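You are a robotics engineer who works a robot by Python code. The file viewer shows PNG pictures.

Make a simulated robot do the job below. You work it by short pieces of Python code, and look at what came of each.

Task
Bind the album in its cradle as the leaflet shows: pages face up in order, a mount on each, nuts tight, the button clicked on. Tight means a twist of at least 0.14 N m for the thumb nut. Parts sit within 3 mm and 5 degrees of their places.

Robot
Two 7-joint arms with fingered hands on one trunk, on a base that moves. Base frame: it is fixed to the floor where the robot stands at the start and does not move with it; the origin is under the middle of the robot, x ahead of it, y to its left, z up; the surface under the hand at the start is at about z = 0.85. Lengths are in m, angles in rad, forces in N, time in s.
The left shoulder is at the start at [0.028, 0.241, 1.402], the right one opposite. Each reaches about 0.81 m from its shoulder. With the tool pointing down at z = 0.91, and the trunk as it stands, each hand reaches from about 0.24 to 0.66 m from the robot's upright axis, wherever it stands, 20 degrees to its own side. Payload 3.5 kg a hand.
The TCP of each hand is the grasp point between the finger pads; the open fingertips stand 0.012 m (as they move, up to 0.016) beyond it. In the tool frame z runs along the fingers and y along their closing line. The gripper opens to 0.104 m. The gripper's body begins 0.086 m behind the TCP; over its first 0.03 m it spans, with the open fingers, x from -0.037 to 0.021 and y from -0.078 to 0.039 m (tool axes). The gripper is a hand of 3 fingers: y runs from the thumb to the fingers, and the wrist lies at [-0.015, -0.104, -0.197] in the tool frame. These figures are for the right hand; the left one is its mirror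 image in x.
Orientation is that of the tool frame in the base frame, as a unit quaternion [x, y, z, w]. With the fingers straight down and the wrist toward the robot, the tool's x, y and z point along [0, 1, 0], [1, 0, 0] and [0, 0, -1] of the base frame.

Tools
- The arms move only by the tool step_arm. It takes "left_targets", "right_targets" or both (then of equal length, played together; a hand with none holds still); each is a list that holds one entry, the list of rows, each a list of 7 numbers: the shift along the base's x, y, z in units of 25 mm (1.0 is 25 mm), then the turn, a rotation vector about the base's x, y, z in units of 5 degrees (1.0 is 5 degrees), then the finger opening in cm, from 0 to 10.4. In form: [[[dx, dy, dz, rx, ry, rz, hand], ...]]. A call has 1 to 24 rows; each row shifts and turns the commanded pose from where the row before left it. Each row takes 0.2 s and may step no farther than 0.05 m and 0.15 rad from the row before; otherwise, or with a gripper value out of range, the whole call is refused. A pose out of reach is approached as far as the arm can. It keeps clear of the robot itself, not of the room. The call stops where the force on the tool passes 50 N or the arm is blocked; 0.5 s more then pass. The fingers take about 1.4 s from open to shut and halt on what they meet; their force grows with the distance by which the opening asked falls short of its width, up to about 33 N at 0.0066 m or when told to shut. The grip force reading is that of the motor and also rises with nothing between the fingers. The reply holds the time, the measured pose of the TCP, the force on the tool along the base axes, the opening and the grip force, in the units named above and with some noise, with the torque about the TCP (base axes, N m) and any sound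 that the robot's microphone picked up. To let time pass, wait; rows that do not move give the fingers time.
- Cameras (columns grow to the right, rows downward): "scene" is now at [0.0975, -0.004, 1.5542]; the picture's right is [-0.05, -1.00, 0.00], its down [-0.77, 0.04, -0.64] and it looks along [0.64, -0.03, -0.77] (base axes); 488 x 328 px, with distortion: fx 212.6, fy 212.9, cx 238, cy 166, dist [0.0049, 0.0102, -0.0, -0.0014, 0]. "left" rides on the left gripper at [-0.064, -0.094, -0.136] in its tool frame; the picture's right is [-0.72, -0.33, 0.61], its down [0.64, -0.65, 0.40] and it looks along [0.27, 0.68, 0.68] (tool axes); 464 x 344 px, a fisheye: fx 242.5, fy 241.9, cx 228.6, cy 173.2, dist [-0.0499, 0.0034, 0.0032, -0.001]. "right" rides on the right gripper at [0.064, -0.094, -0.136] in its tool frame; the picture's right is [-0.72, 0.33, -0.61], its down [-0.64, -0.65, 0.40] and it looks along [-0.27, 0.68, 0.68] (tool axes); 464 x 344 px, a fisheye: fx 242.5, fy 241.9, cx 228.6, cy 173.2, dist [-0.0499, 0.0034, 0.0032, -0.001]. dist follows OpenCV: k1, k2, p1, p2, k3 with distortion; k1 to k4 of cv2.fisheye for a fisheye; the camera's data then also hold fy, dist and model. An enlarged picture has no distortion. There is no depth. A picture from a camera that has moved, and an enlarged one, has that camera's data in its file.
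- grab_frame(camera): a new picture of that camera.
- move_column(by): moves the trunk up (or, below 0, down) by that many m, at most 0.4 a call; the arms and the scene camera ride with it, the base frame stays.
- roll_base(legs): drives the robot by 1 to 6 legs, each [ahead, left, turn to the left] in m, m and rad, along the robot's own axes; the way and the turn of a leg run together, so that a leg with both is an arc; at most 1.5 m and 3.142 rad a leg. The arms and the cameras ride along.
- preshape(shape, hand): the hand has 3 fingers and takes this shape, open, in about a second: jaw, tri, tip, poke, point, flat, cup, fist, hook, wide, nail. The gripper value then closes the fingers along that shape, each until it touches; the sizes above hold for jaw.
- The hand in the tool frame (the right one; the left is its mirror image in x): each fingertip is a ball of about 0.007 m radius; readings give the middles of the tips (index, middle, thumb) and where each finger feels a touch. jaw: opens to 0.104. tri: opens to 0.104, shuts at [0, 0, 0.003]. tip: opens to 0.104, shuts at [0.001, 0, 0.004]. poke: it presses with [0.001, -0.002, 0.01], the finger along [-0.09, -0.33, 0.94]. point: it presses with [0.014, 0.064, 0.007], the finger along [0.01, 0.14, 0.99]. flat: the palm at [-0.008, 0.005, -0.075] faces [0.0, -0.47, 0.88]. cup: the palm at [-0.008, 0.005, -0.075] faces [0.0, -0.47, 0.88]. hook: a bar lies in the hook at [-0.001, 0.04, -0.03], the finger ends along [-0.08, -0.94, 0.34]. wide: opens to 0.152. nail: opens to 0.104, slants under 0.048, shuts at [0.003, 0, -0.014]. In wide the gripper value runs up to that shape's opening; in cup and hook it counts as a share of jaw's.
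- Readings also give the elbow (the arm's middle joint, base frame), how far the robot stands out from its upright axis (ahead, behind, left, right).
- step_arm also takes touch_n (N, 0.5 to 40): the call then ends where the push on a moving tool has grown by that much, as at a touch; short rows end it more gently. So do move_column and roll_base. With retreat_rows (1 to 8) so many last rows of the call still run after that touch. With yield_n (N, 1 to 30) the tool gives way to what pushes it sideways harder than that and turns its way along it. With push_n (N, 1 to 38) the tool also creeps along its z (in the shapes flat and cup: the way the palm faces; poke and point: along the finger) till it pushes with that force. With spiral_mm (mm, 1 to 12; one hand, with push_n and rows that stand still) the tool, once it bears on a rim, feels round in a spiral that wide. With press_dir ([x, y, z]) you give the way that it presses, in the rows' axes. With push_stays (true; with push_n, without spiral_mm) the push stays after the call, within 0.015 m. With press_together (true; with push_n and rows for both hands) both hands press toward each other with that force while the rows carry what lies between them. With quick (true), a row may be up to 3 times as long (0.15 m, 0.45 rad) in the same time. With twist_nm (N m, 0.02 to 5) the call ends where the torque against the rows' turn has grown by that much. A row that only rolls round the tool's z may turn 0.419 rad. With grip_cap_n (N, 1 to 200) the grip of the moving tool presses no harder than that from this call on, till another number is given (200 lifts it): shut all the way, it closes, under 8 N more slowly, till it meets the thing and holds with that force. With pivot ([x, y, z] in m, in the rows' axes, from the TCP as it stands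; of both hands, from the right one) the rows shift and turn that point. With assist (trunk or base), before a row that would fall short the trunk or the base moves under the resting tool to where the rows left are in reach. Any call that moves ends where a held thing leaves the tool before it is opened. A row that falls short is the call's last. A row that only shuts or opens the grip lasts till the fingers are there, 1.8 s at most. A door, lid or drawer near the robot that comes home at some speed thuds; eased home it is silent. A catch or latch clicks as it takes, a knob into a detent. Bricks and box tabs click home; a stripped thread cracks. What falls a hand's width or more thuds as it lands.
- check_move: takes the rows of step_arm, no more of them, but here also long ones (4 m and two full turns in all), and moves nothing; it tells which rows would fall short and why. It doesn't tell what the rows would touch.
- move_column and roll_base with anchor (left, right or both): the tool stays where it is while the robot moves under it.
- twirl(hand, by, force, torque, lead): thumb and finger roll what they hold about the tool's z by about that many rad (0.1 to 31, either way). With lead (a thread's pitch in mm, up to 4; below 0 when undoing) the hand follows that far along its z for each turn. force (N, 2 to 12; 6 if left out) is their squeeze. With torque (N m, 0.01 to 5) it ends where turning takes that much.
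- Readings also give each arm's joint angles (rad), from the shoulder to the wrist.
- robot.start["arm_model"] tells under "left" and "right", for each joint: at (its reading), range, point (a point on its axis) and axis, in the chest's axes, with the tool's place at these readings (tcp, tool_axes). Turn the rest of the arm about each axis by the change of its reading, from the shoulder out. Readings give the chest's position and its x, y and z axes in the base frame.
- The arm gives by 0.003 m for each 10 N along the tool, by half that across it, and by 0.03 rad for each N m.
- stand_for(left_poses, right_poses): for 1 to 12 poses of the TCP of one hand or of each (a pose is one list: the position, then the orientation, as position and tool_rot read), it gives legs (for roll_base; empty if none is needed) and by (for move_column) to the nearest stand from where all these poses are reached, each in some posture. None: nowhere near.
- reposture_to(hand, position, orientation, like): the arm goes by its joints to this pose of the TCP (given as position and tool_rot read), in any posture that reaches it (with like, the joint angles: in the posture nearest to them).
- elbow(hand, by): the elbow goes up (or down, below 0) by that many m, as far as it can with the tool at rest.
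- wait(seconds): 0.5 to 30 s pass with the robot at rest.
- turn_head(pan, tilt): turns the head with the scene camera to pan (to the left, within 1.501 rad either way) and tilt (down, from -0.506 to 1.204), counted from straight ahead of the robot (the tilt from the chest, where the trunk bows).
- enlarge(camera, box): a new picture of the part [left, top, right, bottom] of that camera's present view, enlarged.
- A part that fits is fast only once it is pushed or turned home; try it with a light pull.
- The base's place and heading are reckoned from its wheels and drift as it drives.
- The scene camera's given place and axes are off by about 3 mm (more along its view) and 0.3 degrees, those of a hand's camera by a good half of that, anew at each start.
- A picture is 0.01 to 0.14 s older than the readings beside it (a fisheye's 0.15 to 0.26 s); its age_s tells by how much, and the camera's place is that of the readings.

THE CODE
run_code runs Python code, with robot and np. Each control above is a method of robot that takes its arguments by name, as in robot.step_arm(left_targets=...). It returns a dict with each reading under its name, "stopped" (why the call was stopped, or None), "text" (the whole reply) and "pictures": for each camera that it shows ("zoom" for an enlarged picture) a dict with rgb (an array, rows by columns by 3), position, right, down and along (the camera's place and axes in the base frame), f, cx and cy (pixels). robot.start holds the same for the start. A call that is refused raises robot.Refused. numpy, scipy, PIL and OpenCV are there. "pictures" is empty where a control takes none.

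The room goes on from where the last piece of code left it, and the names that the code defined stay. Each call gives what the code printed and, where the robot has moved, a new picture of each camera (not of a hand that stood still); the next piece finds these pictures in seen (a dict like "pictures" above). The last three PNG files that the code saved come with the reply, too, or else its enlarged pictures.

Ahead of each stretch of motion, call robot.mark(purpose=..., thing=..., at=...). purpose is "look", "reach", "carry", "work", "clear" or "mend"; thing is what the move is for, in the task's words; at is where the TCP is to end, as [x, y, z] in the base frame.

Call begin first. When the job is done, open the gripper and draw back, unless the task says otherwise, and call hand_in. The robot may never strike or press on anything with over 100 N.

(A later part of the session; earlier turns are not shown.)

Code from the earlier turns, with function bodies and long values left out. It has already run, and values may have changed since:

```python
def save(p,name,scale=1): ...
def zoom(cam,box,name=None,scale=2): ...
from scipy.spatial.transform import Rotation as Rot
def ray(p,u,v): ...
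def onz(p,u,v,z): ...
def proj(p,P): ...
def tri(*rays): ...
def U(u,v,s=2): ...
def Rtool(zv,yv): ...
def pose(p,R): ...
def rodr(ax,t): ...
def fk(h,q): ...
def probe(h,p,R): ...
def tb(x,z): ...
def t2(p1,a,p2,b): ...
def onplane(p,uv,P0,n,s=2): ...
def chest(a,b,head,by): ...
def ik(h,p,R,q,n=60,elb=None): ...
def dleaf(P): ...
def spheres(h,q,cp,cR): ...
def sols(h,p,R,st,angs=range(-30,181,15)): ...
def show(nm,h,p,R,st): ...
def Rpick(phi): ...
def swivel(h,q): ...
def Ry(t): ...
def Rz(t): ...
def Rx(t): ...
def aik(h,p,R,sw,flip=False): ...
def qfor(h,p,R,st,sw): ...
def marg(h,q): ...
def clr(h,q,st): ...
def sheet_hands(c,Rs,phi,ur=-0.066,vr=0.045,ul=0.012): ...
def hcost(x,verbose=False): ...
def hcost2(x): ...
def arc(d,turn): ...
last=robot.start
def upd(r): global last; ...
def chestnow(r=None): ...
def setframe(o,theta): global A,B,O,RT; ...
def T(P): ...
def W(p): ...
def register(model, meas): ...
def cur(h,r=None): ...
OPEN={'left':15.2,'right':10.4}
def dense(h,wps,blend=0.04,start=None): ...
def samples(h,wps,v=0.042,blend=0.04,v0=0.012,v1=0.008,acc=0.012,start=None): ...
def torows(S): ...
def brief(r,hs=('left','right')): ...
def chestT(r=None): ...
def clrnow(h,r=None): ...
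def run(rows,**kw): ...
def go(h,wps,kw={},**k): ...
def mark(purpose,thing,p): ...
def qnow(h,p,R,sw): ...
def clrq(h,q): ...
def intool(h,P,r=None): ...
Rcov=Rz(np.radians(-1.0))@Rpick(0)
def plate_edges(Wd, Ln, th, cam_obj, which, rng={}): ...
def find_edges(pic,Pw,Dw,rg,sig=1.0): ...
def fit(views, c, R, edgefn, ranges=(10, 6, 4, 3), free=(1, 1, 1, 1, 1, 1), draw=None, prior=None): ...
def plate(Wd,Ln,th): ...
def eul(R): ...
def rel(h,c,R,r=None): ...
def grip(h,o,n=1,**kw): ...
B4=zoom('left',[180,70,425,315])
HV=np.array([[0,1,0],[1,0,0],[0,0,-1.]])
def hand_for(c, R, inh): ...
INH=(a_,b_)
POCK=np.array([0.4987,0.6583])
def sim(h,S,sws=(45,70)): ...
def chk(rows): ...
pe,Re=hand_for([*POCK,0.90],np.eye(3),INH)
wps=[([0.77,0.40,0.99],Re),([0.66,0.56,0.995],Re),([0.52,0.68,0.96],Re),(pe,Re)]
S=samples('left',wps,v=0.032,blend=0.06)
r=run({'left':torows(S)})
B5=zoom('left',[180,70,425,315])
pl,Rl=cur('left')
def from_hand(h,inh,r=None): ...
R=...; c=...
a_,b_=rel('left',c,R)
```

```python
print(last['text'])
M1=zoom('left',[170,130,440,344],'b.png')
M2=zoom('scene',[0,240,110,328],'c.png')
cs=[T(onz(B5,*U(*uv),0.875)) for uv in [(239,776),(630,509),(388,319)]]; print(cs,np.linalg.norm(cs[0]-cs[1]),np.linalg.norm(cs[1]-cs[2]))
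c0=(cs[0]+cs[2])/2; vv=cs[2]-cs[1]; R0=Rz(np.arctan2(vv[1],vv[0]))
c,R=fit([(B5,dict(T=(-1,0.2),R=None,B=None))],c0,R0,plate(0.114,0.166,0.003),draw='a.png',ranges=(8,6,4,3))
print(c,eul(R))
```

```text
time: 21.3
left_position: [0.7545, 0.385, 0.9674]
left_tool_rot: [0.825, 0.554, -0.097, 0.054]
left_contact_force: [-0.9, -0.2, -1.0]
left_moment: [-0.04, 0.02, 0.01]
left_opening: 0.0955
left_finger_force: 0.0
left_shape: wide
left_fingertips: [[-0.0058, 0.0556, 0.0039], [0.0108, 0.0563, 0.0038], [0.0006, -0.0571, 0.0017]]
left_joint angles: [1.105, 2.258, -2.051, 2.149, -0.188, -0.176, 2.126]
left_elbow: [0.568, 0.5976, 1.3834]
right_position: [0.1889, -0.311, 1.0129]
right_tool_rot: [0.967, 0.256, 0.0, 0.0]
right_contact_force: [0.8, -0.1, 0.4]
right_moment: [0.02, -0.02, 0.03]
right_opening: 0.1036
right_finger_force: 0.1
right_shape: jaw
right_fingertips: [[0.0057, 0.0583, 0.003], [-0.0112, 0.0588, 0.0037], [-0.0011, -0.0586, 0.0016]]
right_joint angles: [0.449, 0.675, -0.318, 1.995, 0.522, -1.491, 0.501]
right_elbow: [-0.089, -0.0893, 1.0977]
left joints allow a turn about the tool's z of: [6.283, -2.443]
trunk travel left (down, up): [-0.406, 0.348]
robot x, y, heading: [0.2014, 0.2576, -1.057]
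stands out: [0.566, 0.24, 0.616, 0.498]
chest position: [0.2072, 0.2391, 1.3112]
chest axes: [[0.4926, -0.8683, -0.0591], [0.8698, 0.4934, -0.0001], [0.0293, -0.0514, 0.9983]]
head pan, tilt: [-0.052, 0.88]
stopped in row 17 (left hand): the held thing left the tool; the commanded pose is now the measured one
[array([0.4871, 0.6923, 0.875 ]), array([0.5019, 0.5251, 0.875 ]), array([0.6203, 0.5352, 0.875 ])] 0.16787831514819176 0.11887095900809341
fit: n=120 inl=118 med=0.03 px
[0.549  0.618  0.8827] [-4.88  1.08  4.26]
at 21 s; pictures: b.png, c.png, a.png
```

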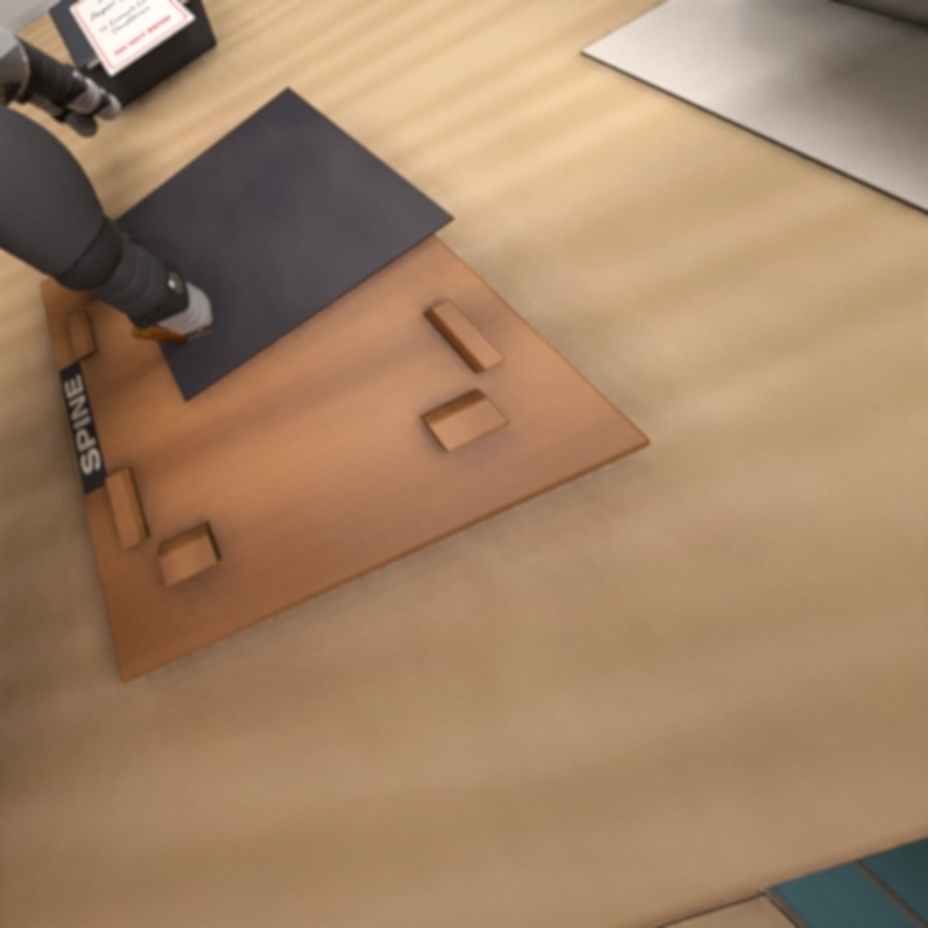

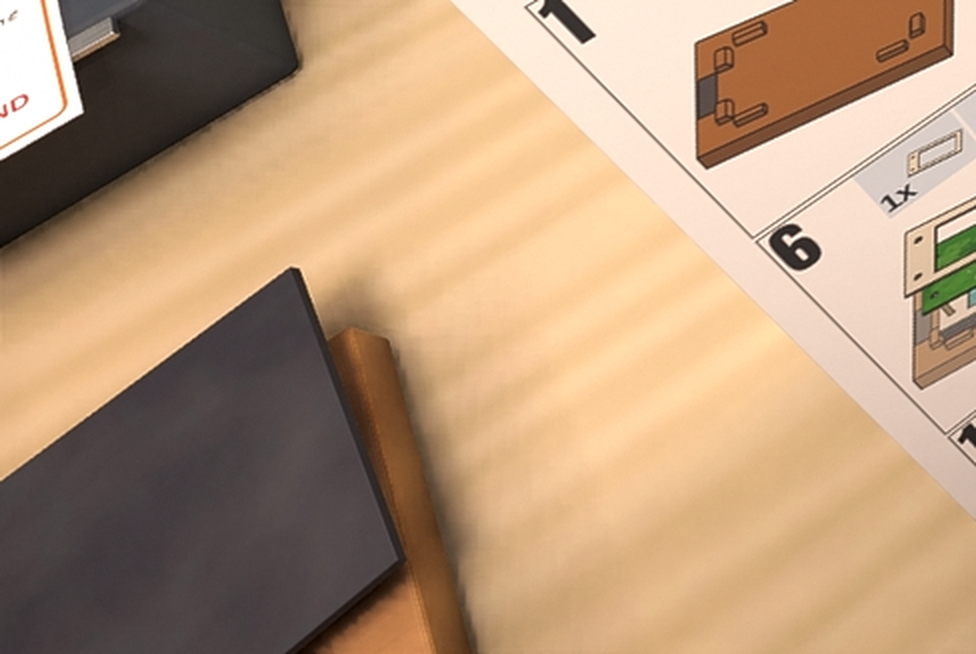

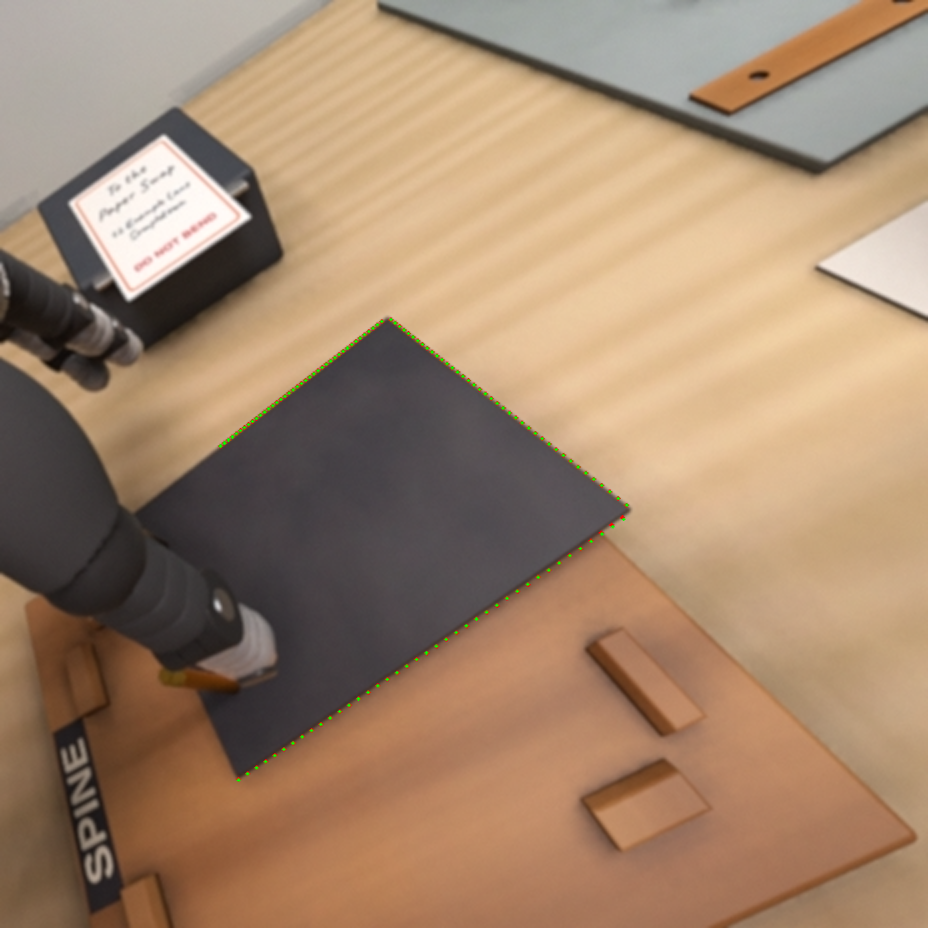

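```python
cc,Rc2=fit([(M1,dict(R=(-1,-0.1),B=None,L=(-1,0.8)))],[0.4987,0.6583,0.865],np.eye(3),plate(0.182,0.232,0.0001),draw='a.png',ranges=(14,8,6,4,3),free=(1,1,1,0,0,1))
print('cradle',cc,eul(Rc2))
for z in (0.865,0.87):
  print(z)
  for n,uv in [('nearL in-r',(220,557)),('nearR in-l',(422,418)),('R near in-far',(425,313)),('L near in-near',(150,539)),('L near in-far',(137,474)),('L far in-near',(97,352)),('FL',(123,679)),('FR',(649,439)),('BL',(42,288))]: print(n,T(onz(M1,*U(*uv),z)))
print('near post',T(onz(B5,*U(241,686),0.877)),'corners',[T(onz(B5,*U(*uv),z)) for uv,z in [((239,775),.87),((630,509),.885),((388,319),.885)]])
print(t2(M2,(398,557),B5,(630,509)),t2(M2,(292,267),B5,(388,319)))
Mz=zoom('left',[235,260,325,344],'b.png'); Mz2=zoom('left',[360,190,440,270],'c.png')
```

```text
fit: n=107 inl=88 med=0.16 px
cradle [0.5026 0.6514 0.8695] [0.   0.   0.27]
0.865
nearL in-r [0.4313 0.7076 0.865 ]
nearR in-l [0.4428 0.5969 0.865 ]
R near in-far [0.4743 0.5655 0.865 ]
L near in-near [0.4462 0.7385 0.865 ]
L near in-far [0.47   0.7357 0.865 ]
L far in-near [0.532  0.7392 0.865 ]
FL [0.4114 0.7686 0.865 ]
FR [0.4126 0.5339 0.865 ]
BL [0.5898 0.7686 0.865 ]
0.87
nearL in-r [0.4319 0.7058 0.87  ]
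nearR in-l [0.4432 0.5973 0.87  ]
R near in-far [0.4741 0.5666 0.87  ]
L near in-near [0.4465 0.7361 0.87  ]
L near in-far [0.4699 0.7334 0.87  ]
L far in-near [0.5307 0.7368 0.87  ]
FL [0.4124 0.7656 0.87  ]
FR [0.4136 0.5356 0.87  ]
BL [0.5873 0.7656 0.87  ]
near post [0.5114 0.6777 0.877 ] corners [array([0.4878, 0.6937, 0.87  ]), array([0.5003, 0.5291, 0.885 ]), array([0.6139, 0.5387, 0.885 ])]
(array([0.4966, 0.5329, 0.8909]), 3.0) (array([0.607 , 0.5418, 0.892 ]), 2.0)
at 21 s; pictures: a.png, b.png, c.png
```

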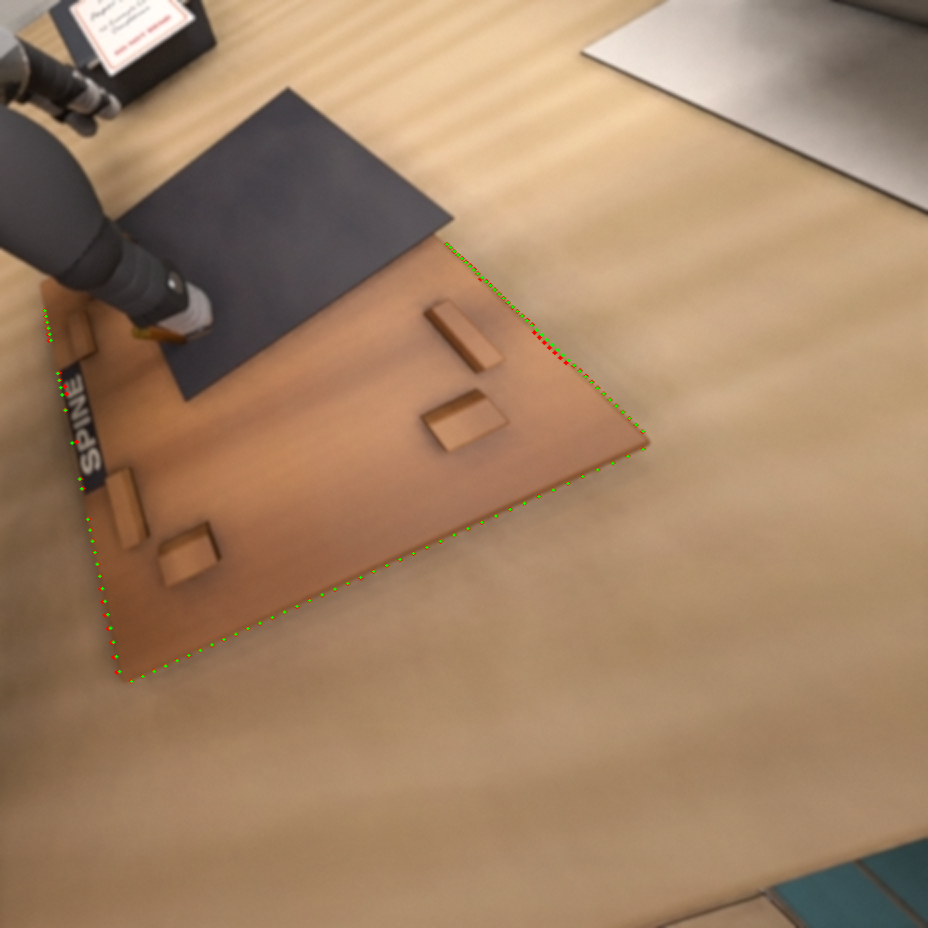

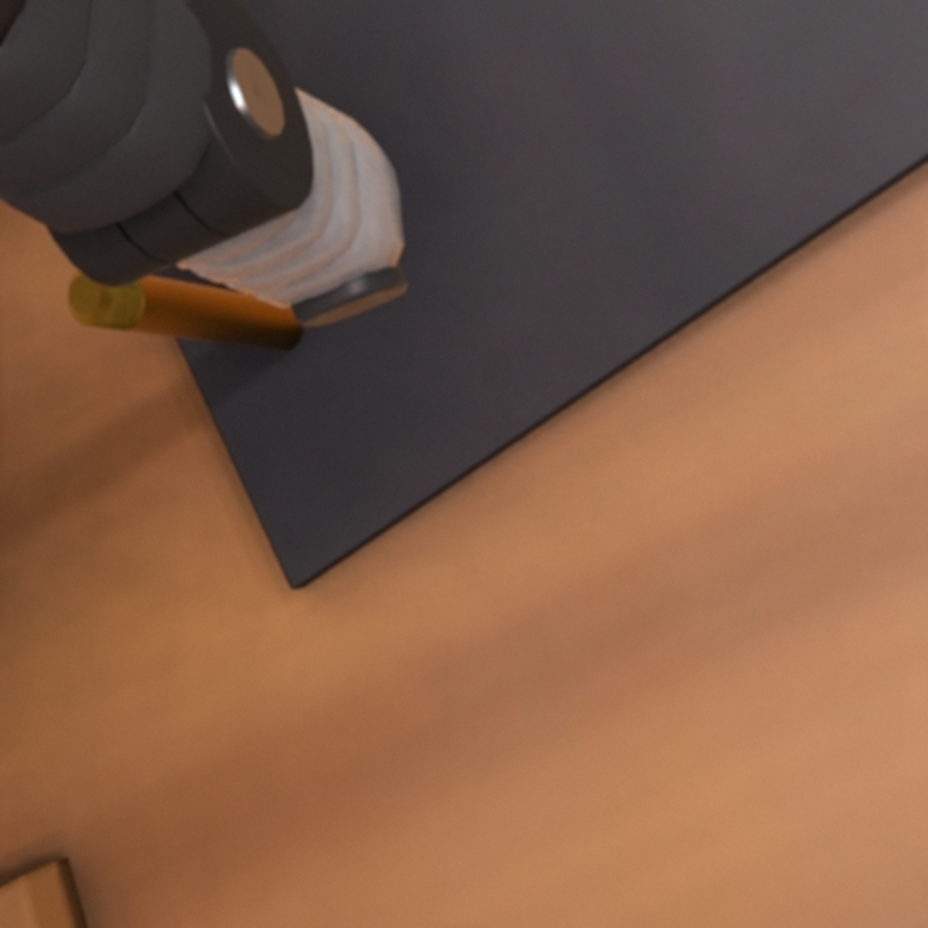

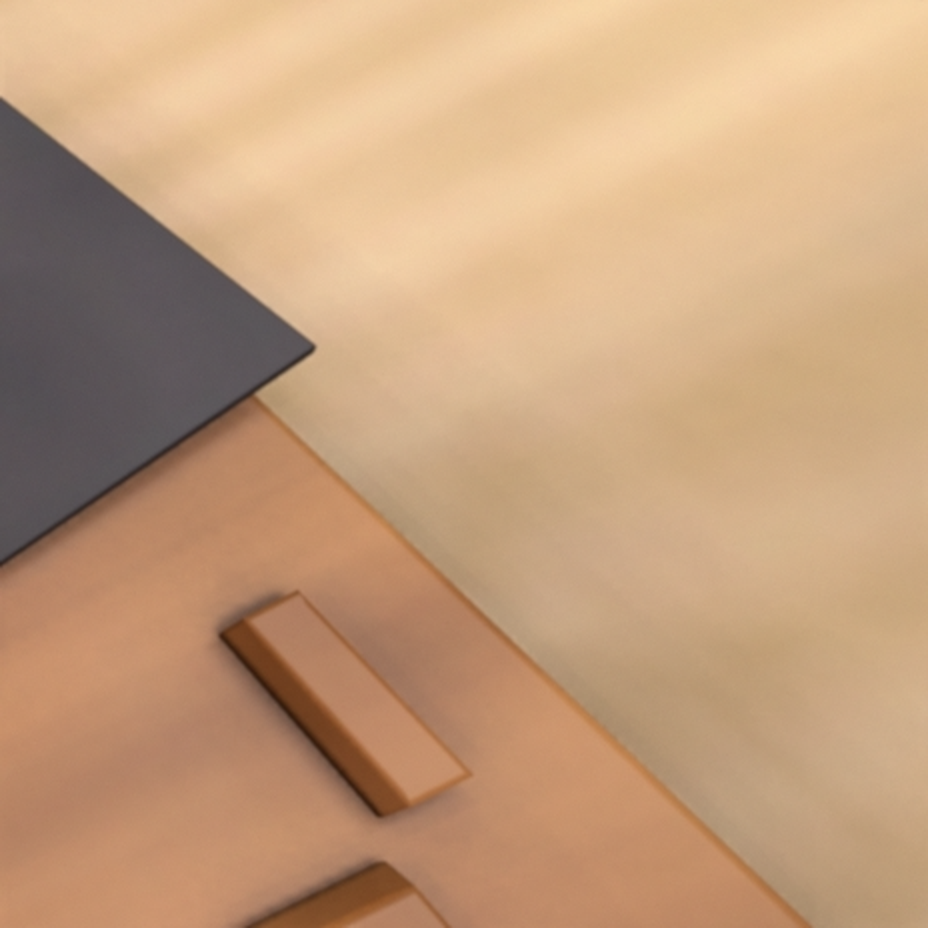

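```python
def follow(h,S,q,sub=4,Wt=None):
    cp,cR=chestT(); out=[]
    for a,b in zip(S[:-1],S[1:]):
        for k in range(1,sub+1):
            t=k/sub; p=a[0]*(1-t)+b[0]*t; R=(Rot.from_rotvec((b[1]*a[1].inv()).as_rotvec()*t)*a[1]).as_matrix()
            q,e=ik(h,cR.T@(p-cp),cR.T@R,q,6)
        out.append(q)
    return np.array(out)
q0=qnow('left',S[0][0],S[0][1].as_matrix(),70)
Q=follow('left',S,q0); print([round(swivel('left',q)) for q in Q]); print(Q[15])
for sw in (30,45,60,70,90,110,135): print(sw,qnow('left',*cur('left'),sw))
for i in (6,9,12,14): print(i,[(sw,round(marg('left',qnow('left',S[i][0],S[i][1].as_matrix(),sw)),2),round(qnow('left',S[i][0],S[i][1].as_matrix(),sw)[5],2)) for sw in (50,70,90,110,130)])
```

```text
[71, 74, 78, 83, 91, 99, 108, 117, 124, 129, 132, 134, 135, 135, 135, 134, 133, 132, 131, 130]
[ 1.1702  2.3167 -2.1283  2.1359 -0.2457 -0.1364  2.1107]
30 [-0.4337  0.1596  1.2839  2.1454  0.9275 -1.4868 -0.122 ]
45 [-0.6469  0.2329  1.186   2.1454  1.0138 -1.2907  0.014 ]
60 [-0.8568  0.3248  1.1043  2.1454  1.0767 -1.0852  0.142 ]
70 [-0.9963  0.3942  1.0605  2.1454  1.1051 -0.9448  0.2279]
90 [-1.2805  0.5468  1.0036  2.1454  1.117  -0.6603  0.4224]
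110 [-1.5877  0.7075  0.9985  2.1454  0.9904 -0.3823  0.736 ]
135 [-2.0488  0.8955  1.0995  2.1454 -0.1994 -0.1833  2.1476]
6 [(50, np.float64(0.67), np.float64(-1.27)), (70, np.float64(0.67), np.float64(-1.09)), (90, np.float64(0.67), np.float64(-0.89)), (110, np.float64(-0.11), np.float64(-0.69)), (130, np.float64(-0.57), np.float64(-0.5))]
9 [(50, np.float64(0.49), np.float64(-1.26)), (70, np.float64(0.49), np.float64(-1.05)), (90, np.float64(0.11), np.float64(-0.83)), (110, np.float64(-0.77), np.float64(-0.61)), (130, np.float64(-1.81), np.float64(-0.44))]
12 [(50, np.float64(0.38), np.float64(-1.24)), (70, np.float64(0.25), np.float64(-0.99)), (90, np.float64(-0.09), np.float64(-0.74)), (110, np.float64(-0.54), np.float64(-0.5)), (130, np.float64(-1.14), np.float64(-0.34))]
14 [(50, np.float64(0.35), np.float64(-1.22)), (70, np.float64(0.18), np.float64(-0.95)), (90, np.float64(-0.12), np.float64(-0.68)), (110, np.float64(-0.47), np.float64(-0.42)), (130, np.float64(-0.9), np.float64(-0.25))]
at 21 s; pictures: none, as the robot has not moved
```

```python
COV=(c.copy(),R.copy())
pg,Rg=hand_for(*COV,(np.array([0,-0.012,0.0045]),np.eye(3))); print(pg)
mark('mend','back cover',pg)
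cp,cR=chestT(); E50=cp+cR@fk('left',qnow('left',*cur('left'),45))[2][3]; print(E50)
r=upd(robot.elbow(hand='left',by=float(E50[2]-last['left_elbow'][2]))); brief(r,['left'])
OPEN['left']=10.0
nz=COV[1][:,2]
r=go('left',[(pg+nz*0.065,Rg,13.0),(pg+nz*0.02,Rg,13.0)],v=0.02,v0=0.008,v1=0.006,acc=0.006,blend=0.02)
B6=zoom('left',[180,70,425,315])
c,R=fit([(B6,dict(T=(-1,0.0),R=None,B=(-1,0.0)))],*COV,plate(0.114,0.166,0.003),draw='a.png',ranges=(8,6,4,3))
print(c,eul(R))
```

```text
[0.5481 0.6296 0.8772]
[0.1877 0.6697 1.0844]
t=23.2 stopped: None []
  left p [0.5544 0.6502 0.969 ] F [ 0.5 -0.1  1.1] M [0.02 0.01 0.01] open 0.0995 grip 0.0 sw 98 marg 0.02 clr 211
t=24.9 stopped: None []
  left p [0.5492 0.6334 0.8984] F [-0.1  0.4  0. ] M [0.02 0.02 0.01] open 0.1233 grip 0.1 sw 97 marg 0.09 clr 163
fit: n=112 inl=112 med=0.04 px
[0.5474 0.6168 0.8794] [-4.28 -1.56  4.84]
at 25 s; pictures: scene, left, a.png
```

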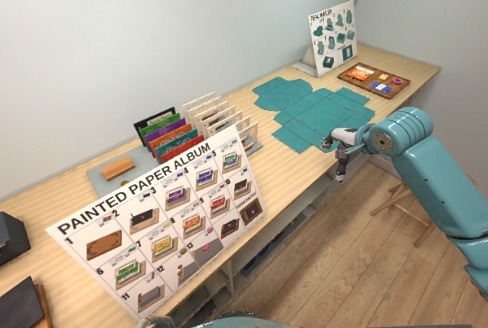

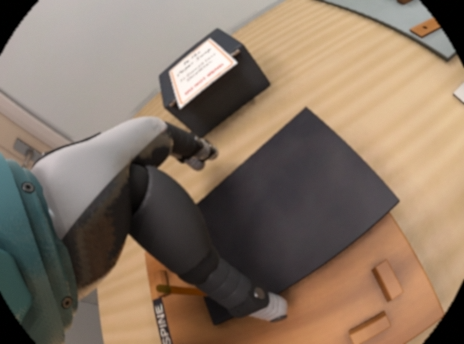

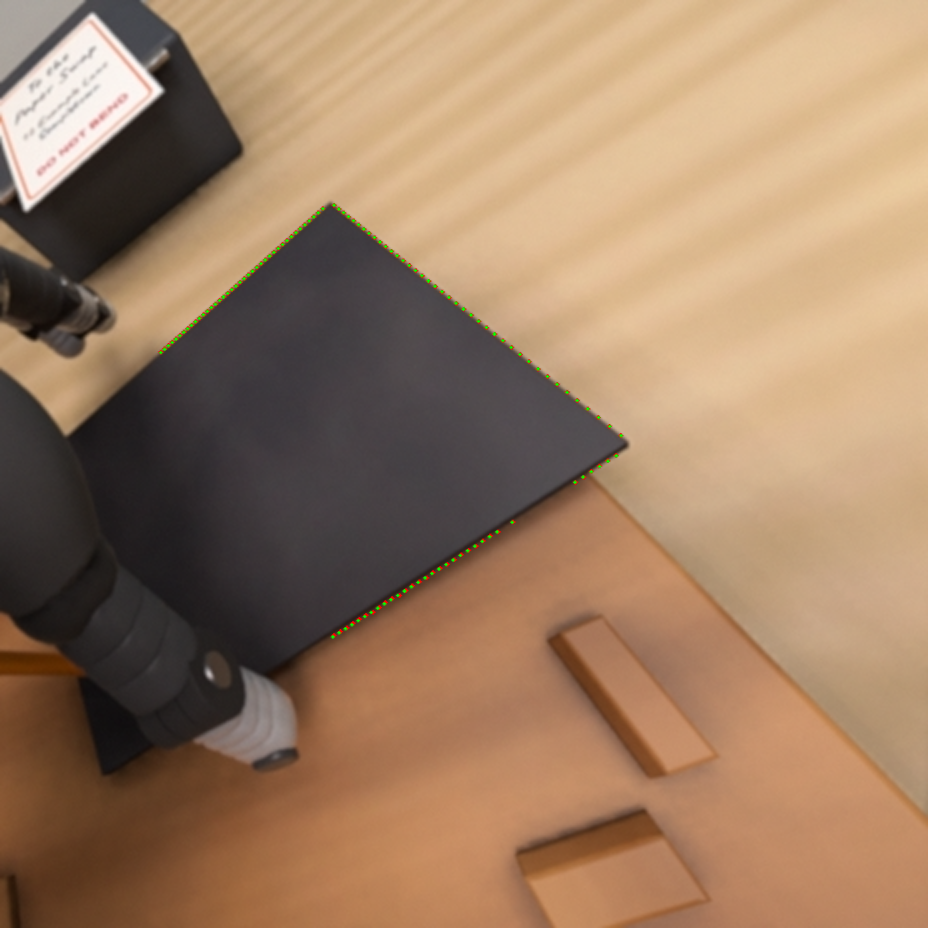

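```python
COV=(c.copy(),R.copy()); print(last['left_joint angles'],last['left_fingertips'])
pg,Rg=hand_for(*COV,(np.array([0,-0.008,0.002]),np.eye(3))); print(pg)
POCK=np.array([0.5026,0.6514])
pe,Re=hand_for([*POCK,0.885],Rz(0.004),(np.array([0,-0.008,0.002]),np.eye(3)))
def pred(h,S,q=None):
    Q=follow(h,S,np.array(last[h+'_joint angles']) if q is None else q)
    print(h,'rows',len(Q),'sw',[round(swivel(h,q)) for q in Q[::max(1,len(Q)//8)]],round(swivel(h,Q[-1])),'marg %.2f clr %.0f'%(min(marg(h,q) for q in Q),1000*min(clrq(h,q) for q in Q)),'end',np.round(Q[-1],2),'err %.4f'%np.linalg.norm(chestT()[0]+chestT()[1]@fk(h,Q[-1])[0]-S[-1][0])); return Q
Q=pred('left',samples('left',[(pg,Rg),(pg+[0,0,0.012],Rg),(pe,Re),(pe+[0,0,0.1],Re)],v=0.02))
```

```text
[1.922, 2.478, -2.473, 2.14, 0.414, -0.644, 1.021] [[-0.0052, 0.071, -0.0039], [0.0113, 0.0721, -0.0043], [0.0005, -0.0721, -0.0054]]
[0.5468 0.6246 0.8768]
left rows 11 sw [95, 92, 96, 101, 105, 108, 109, 111, 112, 114, 115] 115 marg 0.00 clr 152 end [ 1.45  2.57 -2.17  2.4   0.42 -0.54  1.11] err 0.0012
at 25 s; pictures: none, as the robot has not moved
```

```python
chk({'left':torows(samples('left',[(pg,Rg),(pg+[0,0,0.012],Rg),(pe,Re),(pe-[0,0,0.01],Re),(pe+[0,0,0.1],Re)],v=0.015,blend=0.001))})
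```

```text
['every row is in reach']
at 27 s; pictures: scene
```

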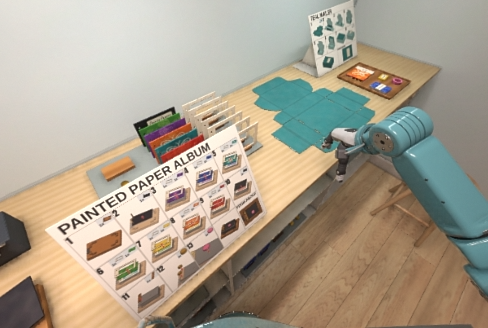

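```python
Rg2=Rot.from_rotvec(np.radians([-4.3,0,4.8])).as_matrix()@HV
r=go('left',[([0.5468,0.6246,0.8775],Rg2,13.0)],kw=dict(touch_n=3),v=0.008,v0=0.006,v1=0.004,acc=0.004)
r=grip('left',10.0,grip_cap_n=18); print(r['left_fingertips'])
```

```text
t=30.5 stopped: None []
  left p [0.5461 0.6246 0.877 ] F [ 0.1  0.2 -0.1] M [-0.    0.01  0.03] open 0.1233 grip 0.0 sw 95 marg -0.00 clr 153
t=31.9 stopped: None ['left_touch: [[-0.0059, 0.0549, -0.0028], [0.0102, 0.0555, 0.0015], [0.0005, -0.0591, -0.0042]]']
  left p [0.546  0.6246 0.8786] F [-0.   0.6  4.4] M [ 0.03 -0.13  0.02] open 0.1116 grip 18.5 sw 95 marg 0.01 clr 153
[[-0.0067, 0.0606, 0.0021], [0.0102, 0.0598, 0.0011], [-0.0006, -0.0643, -0.0007]]
at 32 s; pictures: scene, left
```

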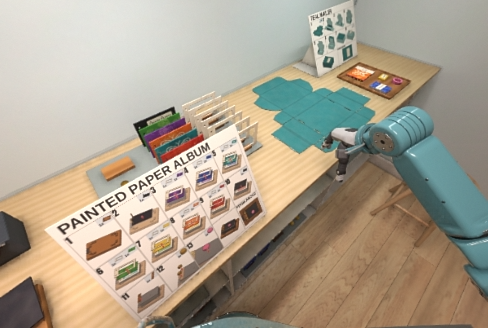

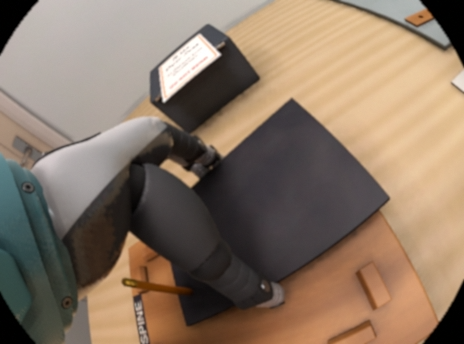

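```python
def inhand(init,dims=(0.114,0.166,0.003),spec=dict(T=(-1,0.0),R=None,B=(-1,-0.05)),draw='a.png',ranges=(12,8,6,4,3),box=[180,70,425,315]):
    z=zoom('left',box)
    c,R=fit([(z,spec)],*from_hand('left',init),plate(*dims),draw=draw,ranges=ranges)
    a_,b_=rel('left',c,R); print('thing',c,eul(R),' in hand',a_,eul(b_)); return (a_,b_)
I0=inhand(rel('left',*COV),draw=None)
p0,R0=cur('left')
r=go('left',[(p0+[0,0,0.012],R0)],v=0.006,v0=0.004,v1=0.004,acc=0.003); print(r['left_fingertips'])
I1=inhand(I0)
```

```text
fit: n=117 inl=116 med=0.02 px
thing [0.5475 0.6176 0.8823] [-4.7   0.85  3.69]  in hand [ 0.001  -0.0074  0.0031] [-0.13  1.45 -0.83]
t=33.0 stopped: None ['left_touch: [[-0.006, 0.0548, 0.0027], [0.0108, 0.0549, 0.0019], [0.0002, -0.0592, -0.0026]]']
  left p [0.5462 0.6234 0.8883] F [-0.4 -0.5 -1.3] M [-0.04 -0.01 -0.01] open 0.1106 grip 18.4 sw 100 marg 0.04 clr 152
[[-0.0053, 0.059, 0.0032], [0.0106, 0.0603, 0.002], [-0.0006, -0.0643, -0.0007]]
fit: n=117 inl=117 med=0.02 px
thing [0.5473 0.616  0.8884] [3.71 2.99 3.73]  in hand [ 0.0005 -0.0074 -0.0005] [ 8.4   2.94 -0.73]
at 33 s; pictures: scene, left, a.png
```

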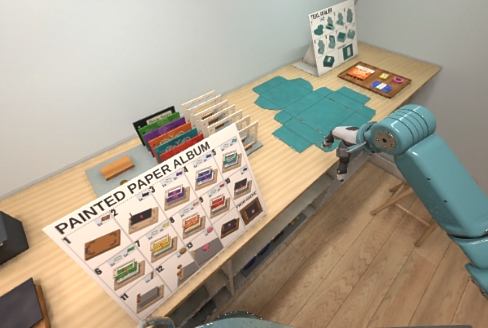

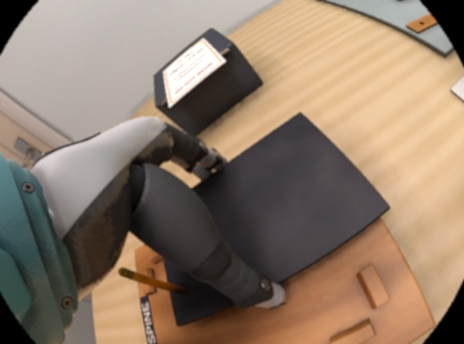

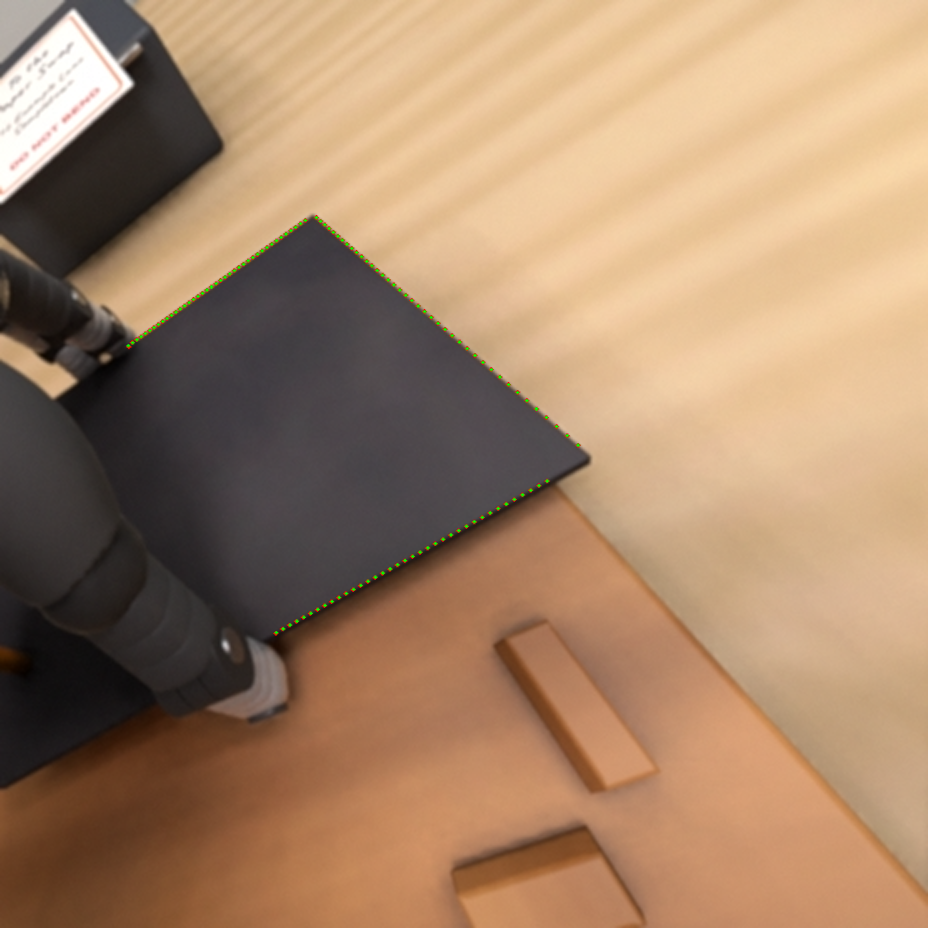

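```python
r=upd(robot.wait(seconds=2)); brief(r,['left']); print(r['left_fingertips'],r.get('left_mean force'))
I2=inhand(I1)
zoom('left',[165,115,235,185],'b.png');
```

```text
t=35.0 stopped: None ['left_touch: [[-0.0055, 0.0367, 0.0118], -, [0.0003, -0.0349, -0.0015]]']
  left p [0.5461 0.623  0.891 ] F [ 0.9 -0.3  3. ] M [-0.02 -0.02  0.01] open 0.0742 grip 3.6 sw 100 marg 0.05 clr 152
[[-0.0058, 0.034, 0.0037], [0.0106, 0.0423, 0.0045], [0.0012, -0.0412, 0.0053]] [-0.44, 0.37, 1.97]
fit: n=80 inl=67 med=0.44 px
thing [0.5283 0.6281 0.9306] [-4.26 21.45 -0.73]  in hand [-0.0171  0.0033  0.0401] [ 1.09 22.19 -4.54]
at 35 s; pictures: scene, left, a.png, b.png
```

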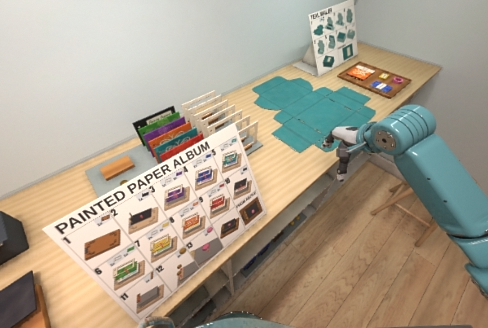

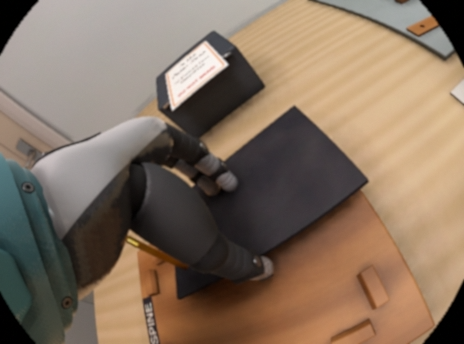

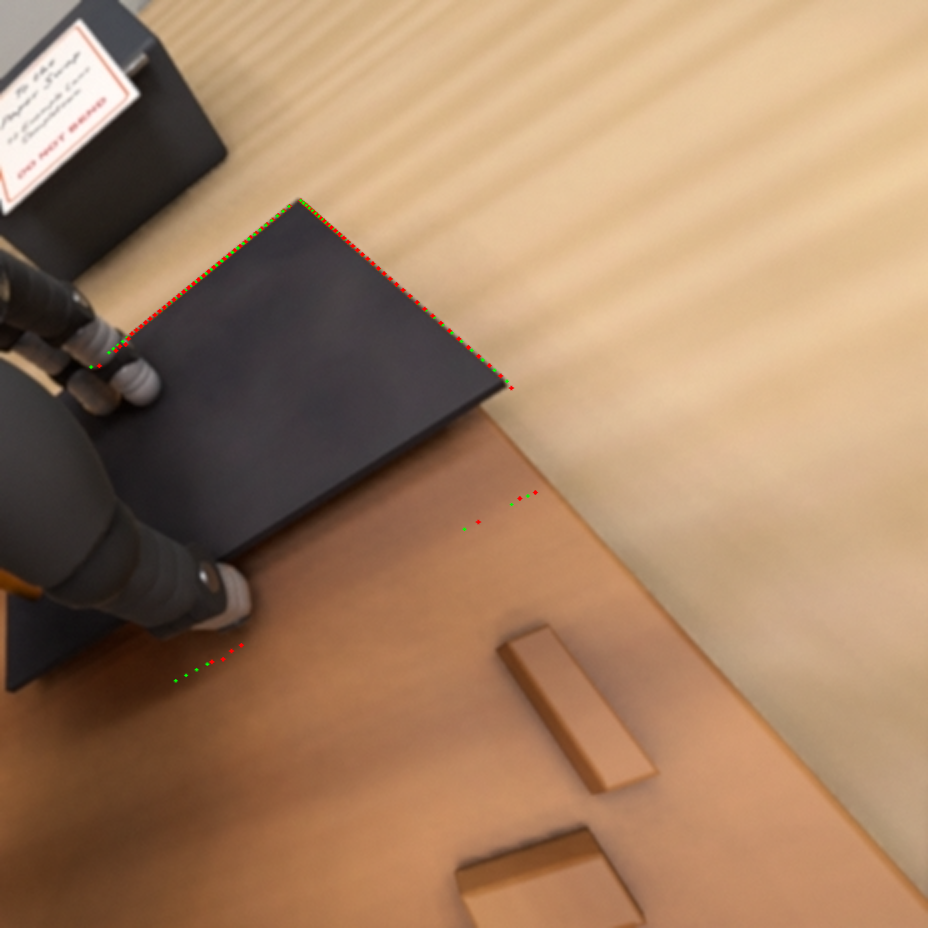

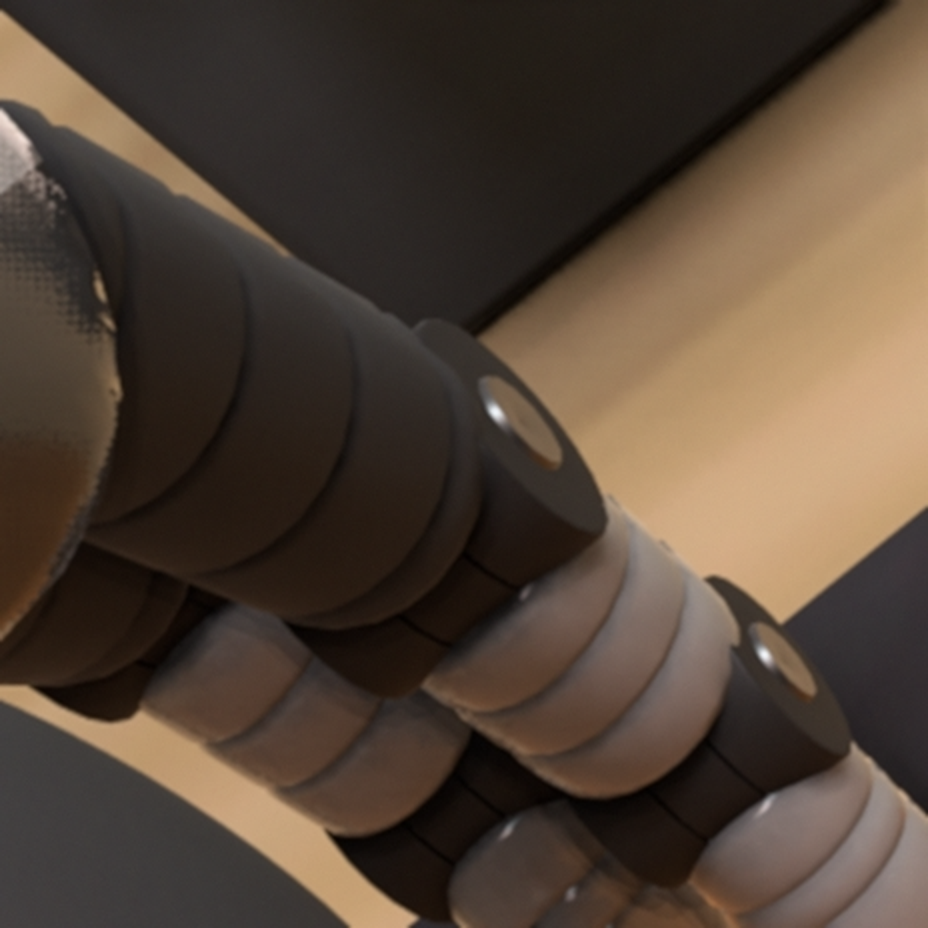

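```python
p0,R0=cur('left'); OPEN['left']=8.0
r=go('left',[(p0+[0.012,0,0.010],R0,13.5)],v=0.004,v0=0.004,v1=0.004,acc=0.003)
r=grip('left',13.5)
B7=zoom('left',[150,70,425,344],'b.png')
```

```text
t=36.3 stopped: None []
  left p [0.5578 0.624  0.8994] F [ 0.2 -0.3  0. ] M [-0.03  0.01  0.01] open 0.1163 grip 0.0 sw 104 marg 0.07 clr 153
t=36.9 stopped: None []
  left p [0.5578 0.6239 0.8994] F [-0.2 -0.2  0.3] M [0.02 0.03 0.01] open 0.1344 grip 0.1 sw 104 marg 0.07 clr 153
at 37 s; pictures: scene, left, b.png
```

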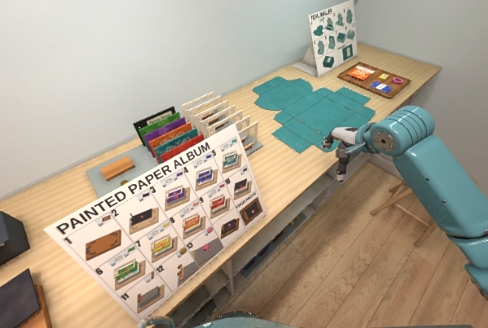

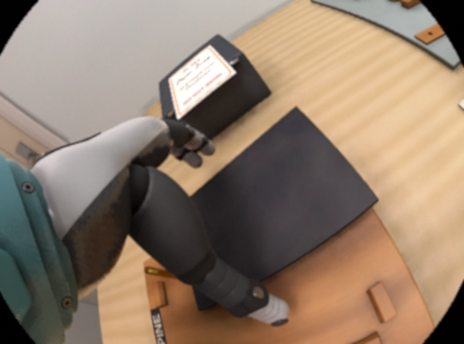

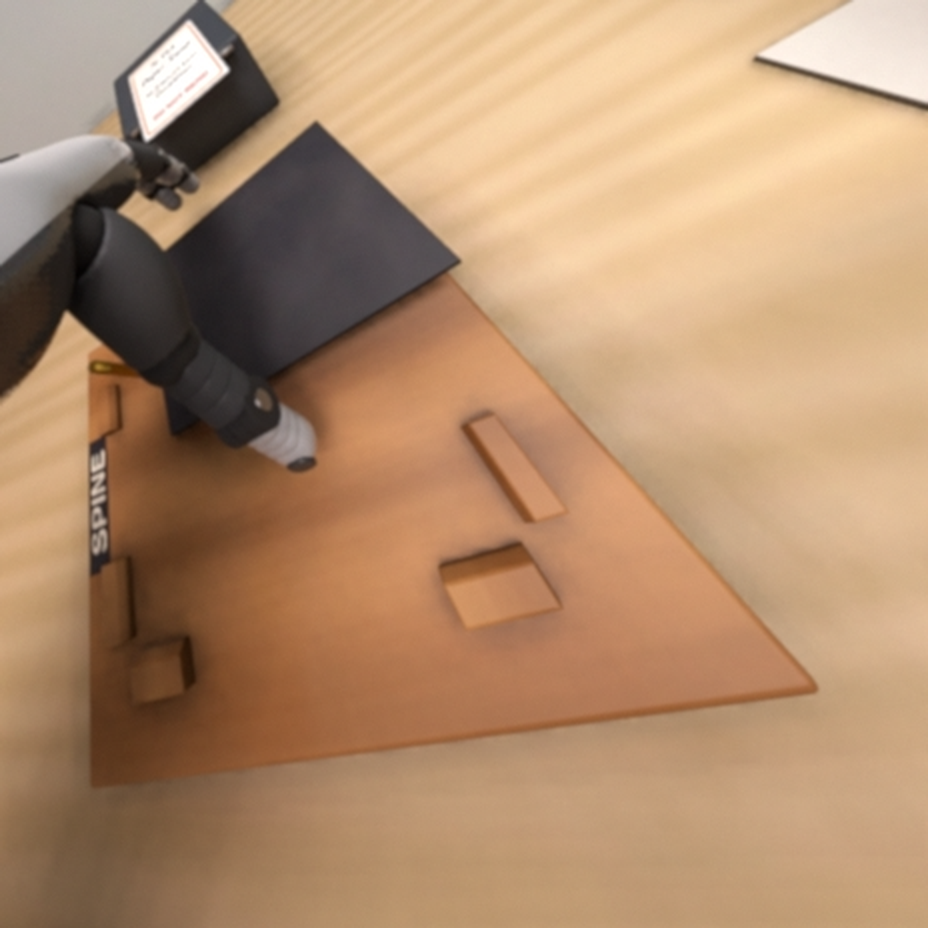

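```python
B8=zoom('left',[180,70,425,315])
c,R=fit([(B8,dict(T=(-1,0.1),R=None,B=(-1,-0.05))),(B7,dict(B=(0.85,1.0),L=(-1,-0.75)))],[0.57,0.616,0.881],Rot.from_rotvec(np.radians([-4.5,0,4])).as_matrix(),plate(0.114,0.166,0.0035),draw='a.png',ranges=(14,8,6,4,3))
print(c,eul(R)); COV=(c.copy(),R.copy())
cc,Rc2=fit([(B7,dict(R=(-1,0.1),B=None,L=(-1,0.8)))],[0.5026,0.6514,0.8695],np.eye(3),plate(0.182,0.232,0.0001),draw='b.png',ranges=(8,6,4,3),free=(1,1,1,0,0,1))
print('cradle',cc,eul(Rc2))
for z in (0.87,0.873):
  print(z)
  for n,uv in [('nearR in-l',(439,566)),('nearR in-r',(521,543)),('R near in-far',(464,425)),('R near in-near',(527,521)),('L near in-near',(137,636)),('L near in-far',(131,558)),('L far in-near',(121,427)),('nearL in-r',(193,683))]: print(n,T(onz(B7,*U(*uv),z)))
print('block top',[T(onz(B7,*U(*uv),0.878)) for uv in [(489,412),(566,511),(563,607),(469,629)]])
```

```text
fit: n=198 inl=160 med=0.13 px
[0.5723 0.6167 0.8796] [-4.16 -0.25  3.35]
fit: n=111 inl=106 med=0.12 px
cradle [0.5006 0.6512 0.8699] [0.   0.   0.07]
0.87
nearR in-l [0.4414 0.5984 0.87  ]
nearR in-r [0.4415 0.5722 0.87  ]
R near in-far [0.4722 0.5665 0.87  ]
R near in-near [0.4454 0.567  0.87  ]
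L near in-near [0.4454 0.7355 0.87  ]
L near in-far [0.4708 0.7361 0.87  ]
L far in-near [0.5299 0.7375 0.87  ]
nearL in-r [0.4294 0.7073 0.87  ]
0.873
nearR in-l [0.4419 0.5977 0.873 ]
nearR in-r [0.4419 0.572  0.873 ]
R near in-far [0.4722 0.5664 0.873 ]
R near in-near [0.4459 0.5669 0.873 ]
L near in-near [0.4458 0.7325 0.873 ]
L near in-far [0.4708 0.7331 0.873 ]
L far in-near [0.5289 0.7344 0.873 ]
nearL in-r [0.4301 0.7047 0.873 ]
block top [array([0.4729, 0.557 , 0.878 ]), array([0.4463, 0.5562, 0.878 ]), array([0.43  , 0.5716, 0.878 ]), array([0.4297, 0.5972, 0.878 ])]
at 37 s; pictures: a.png, b.png
```

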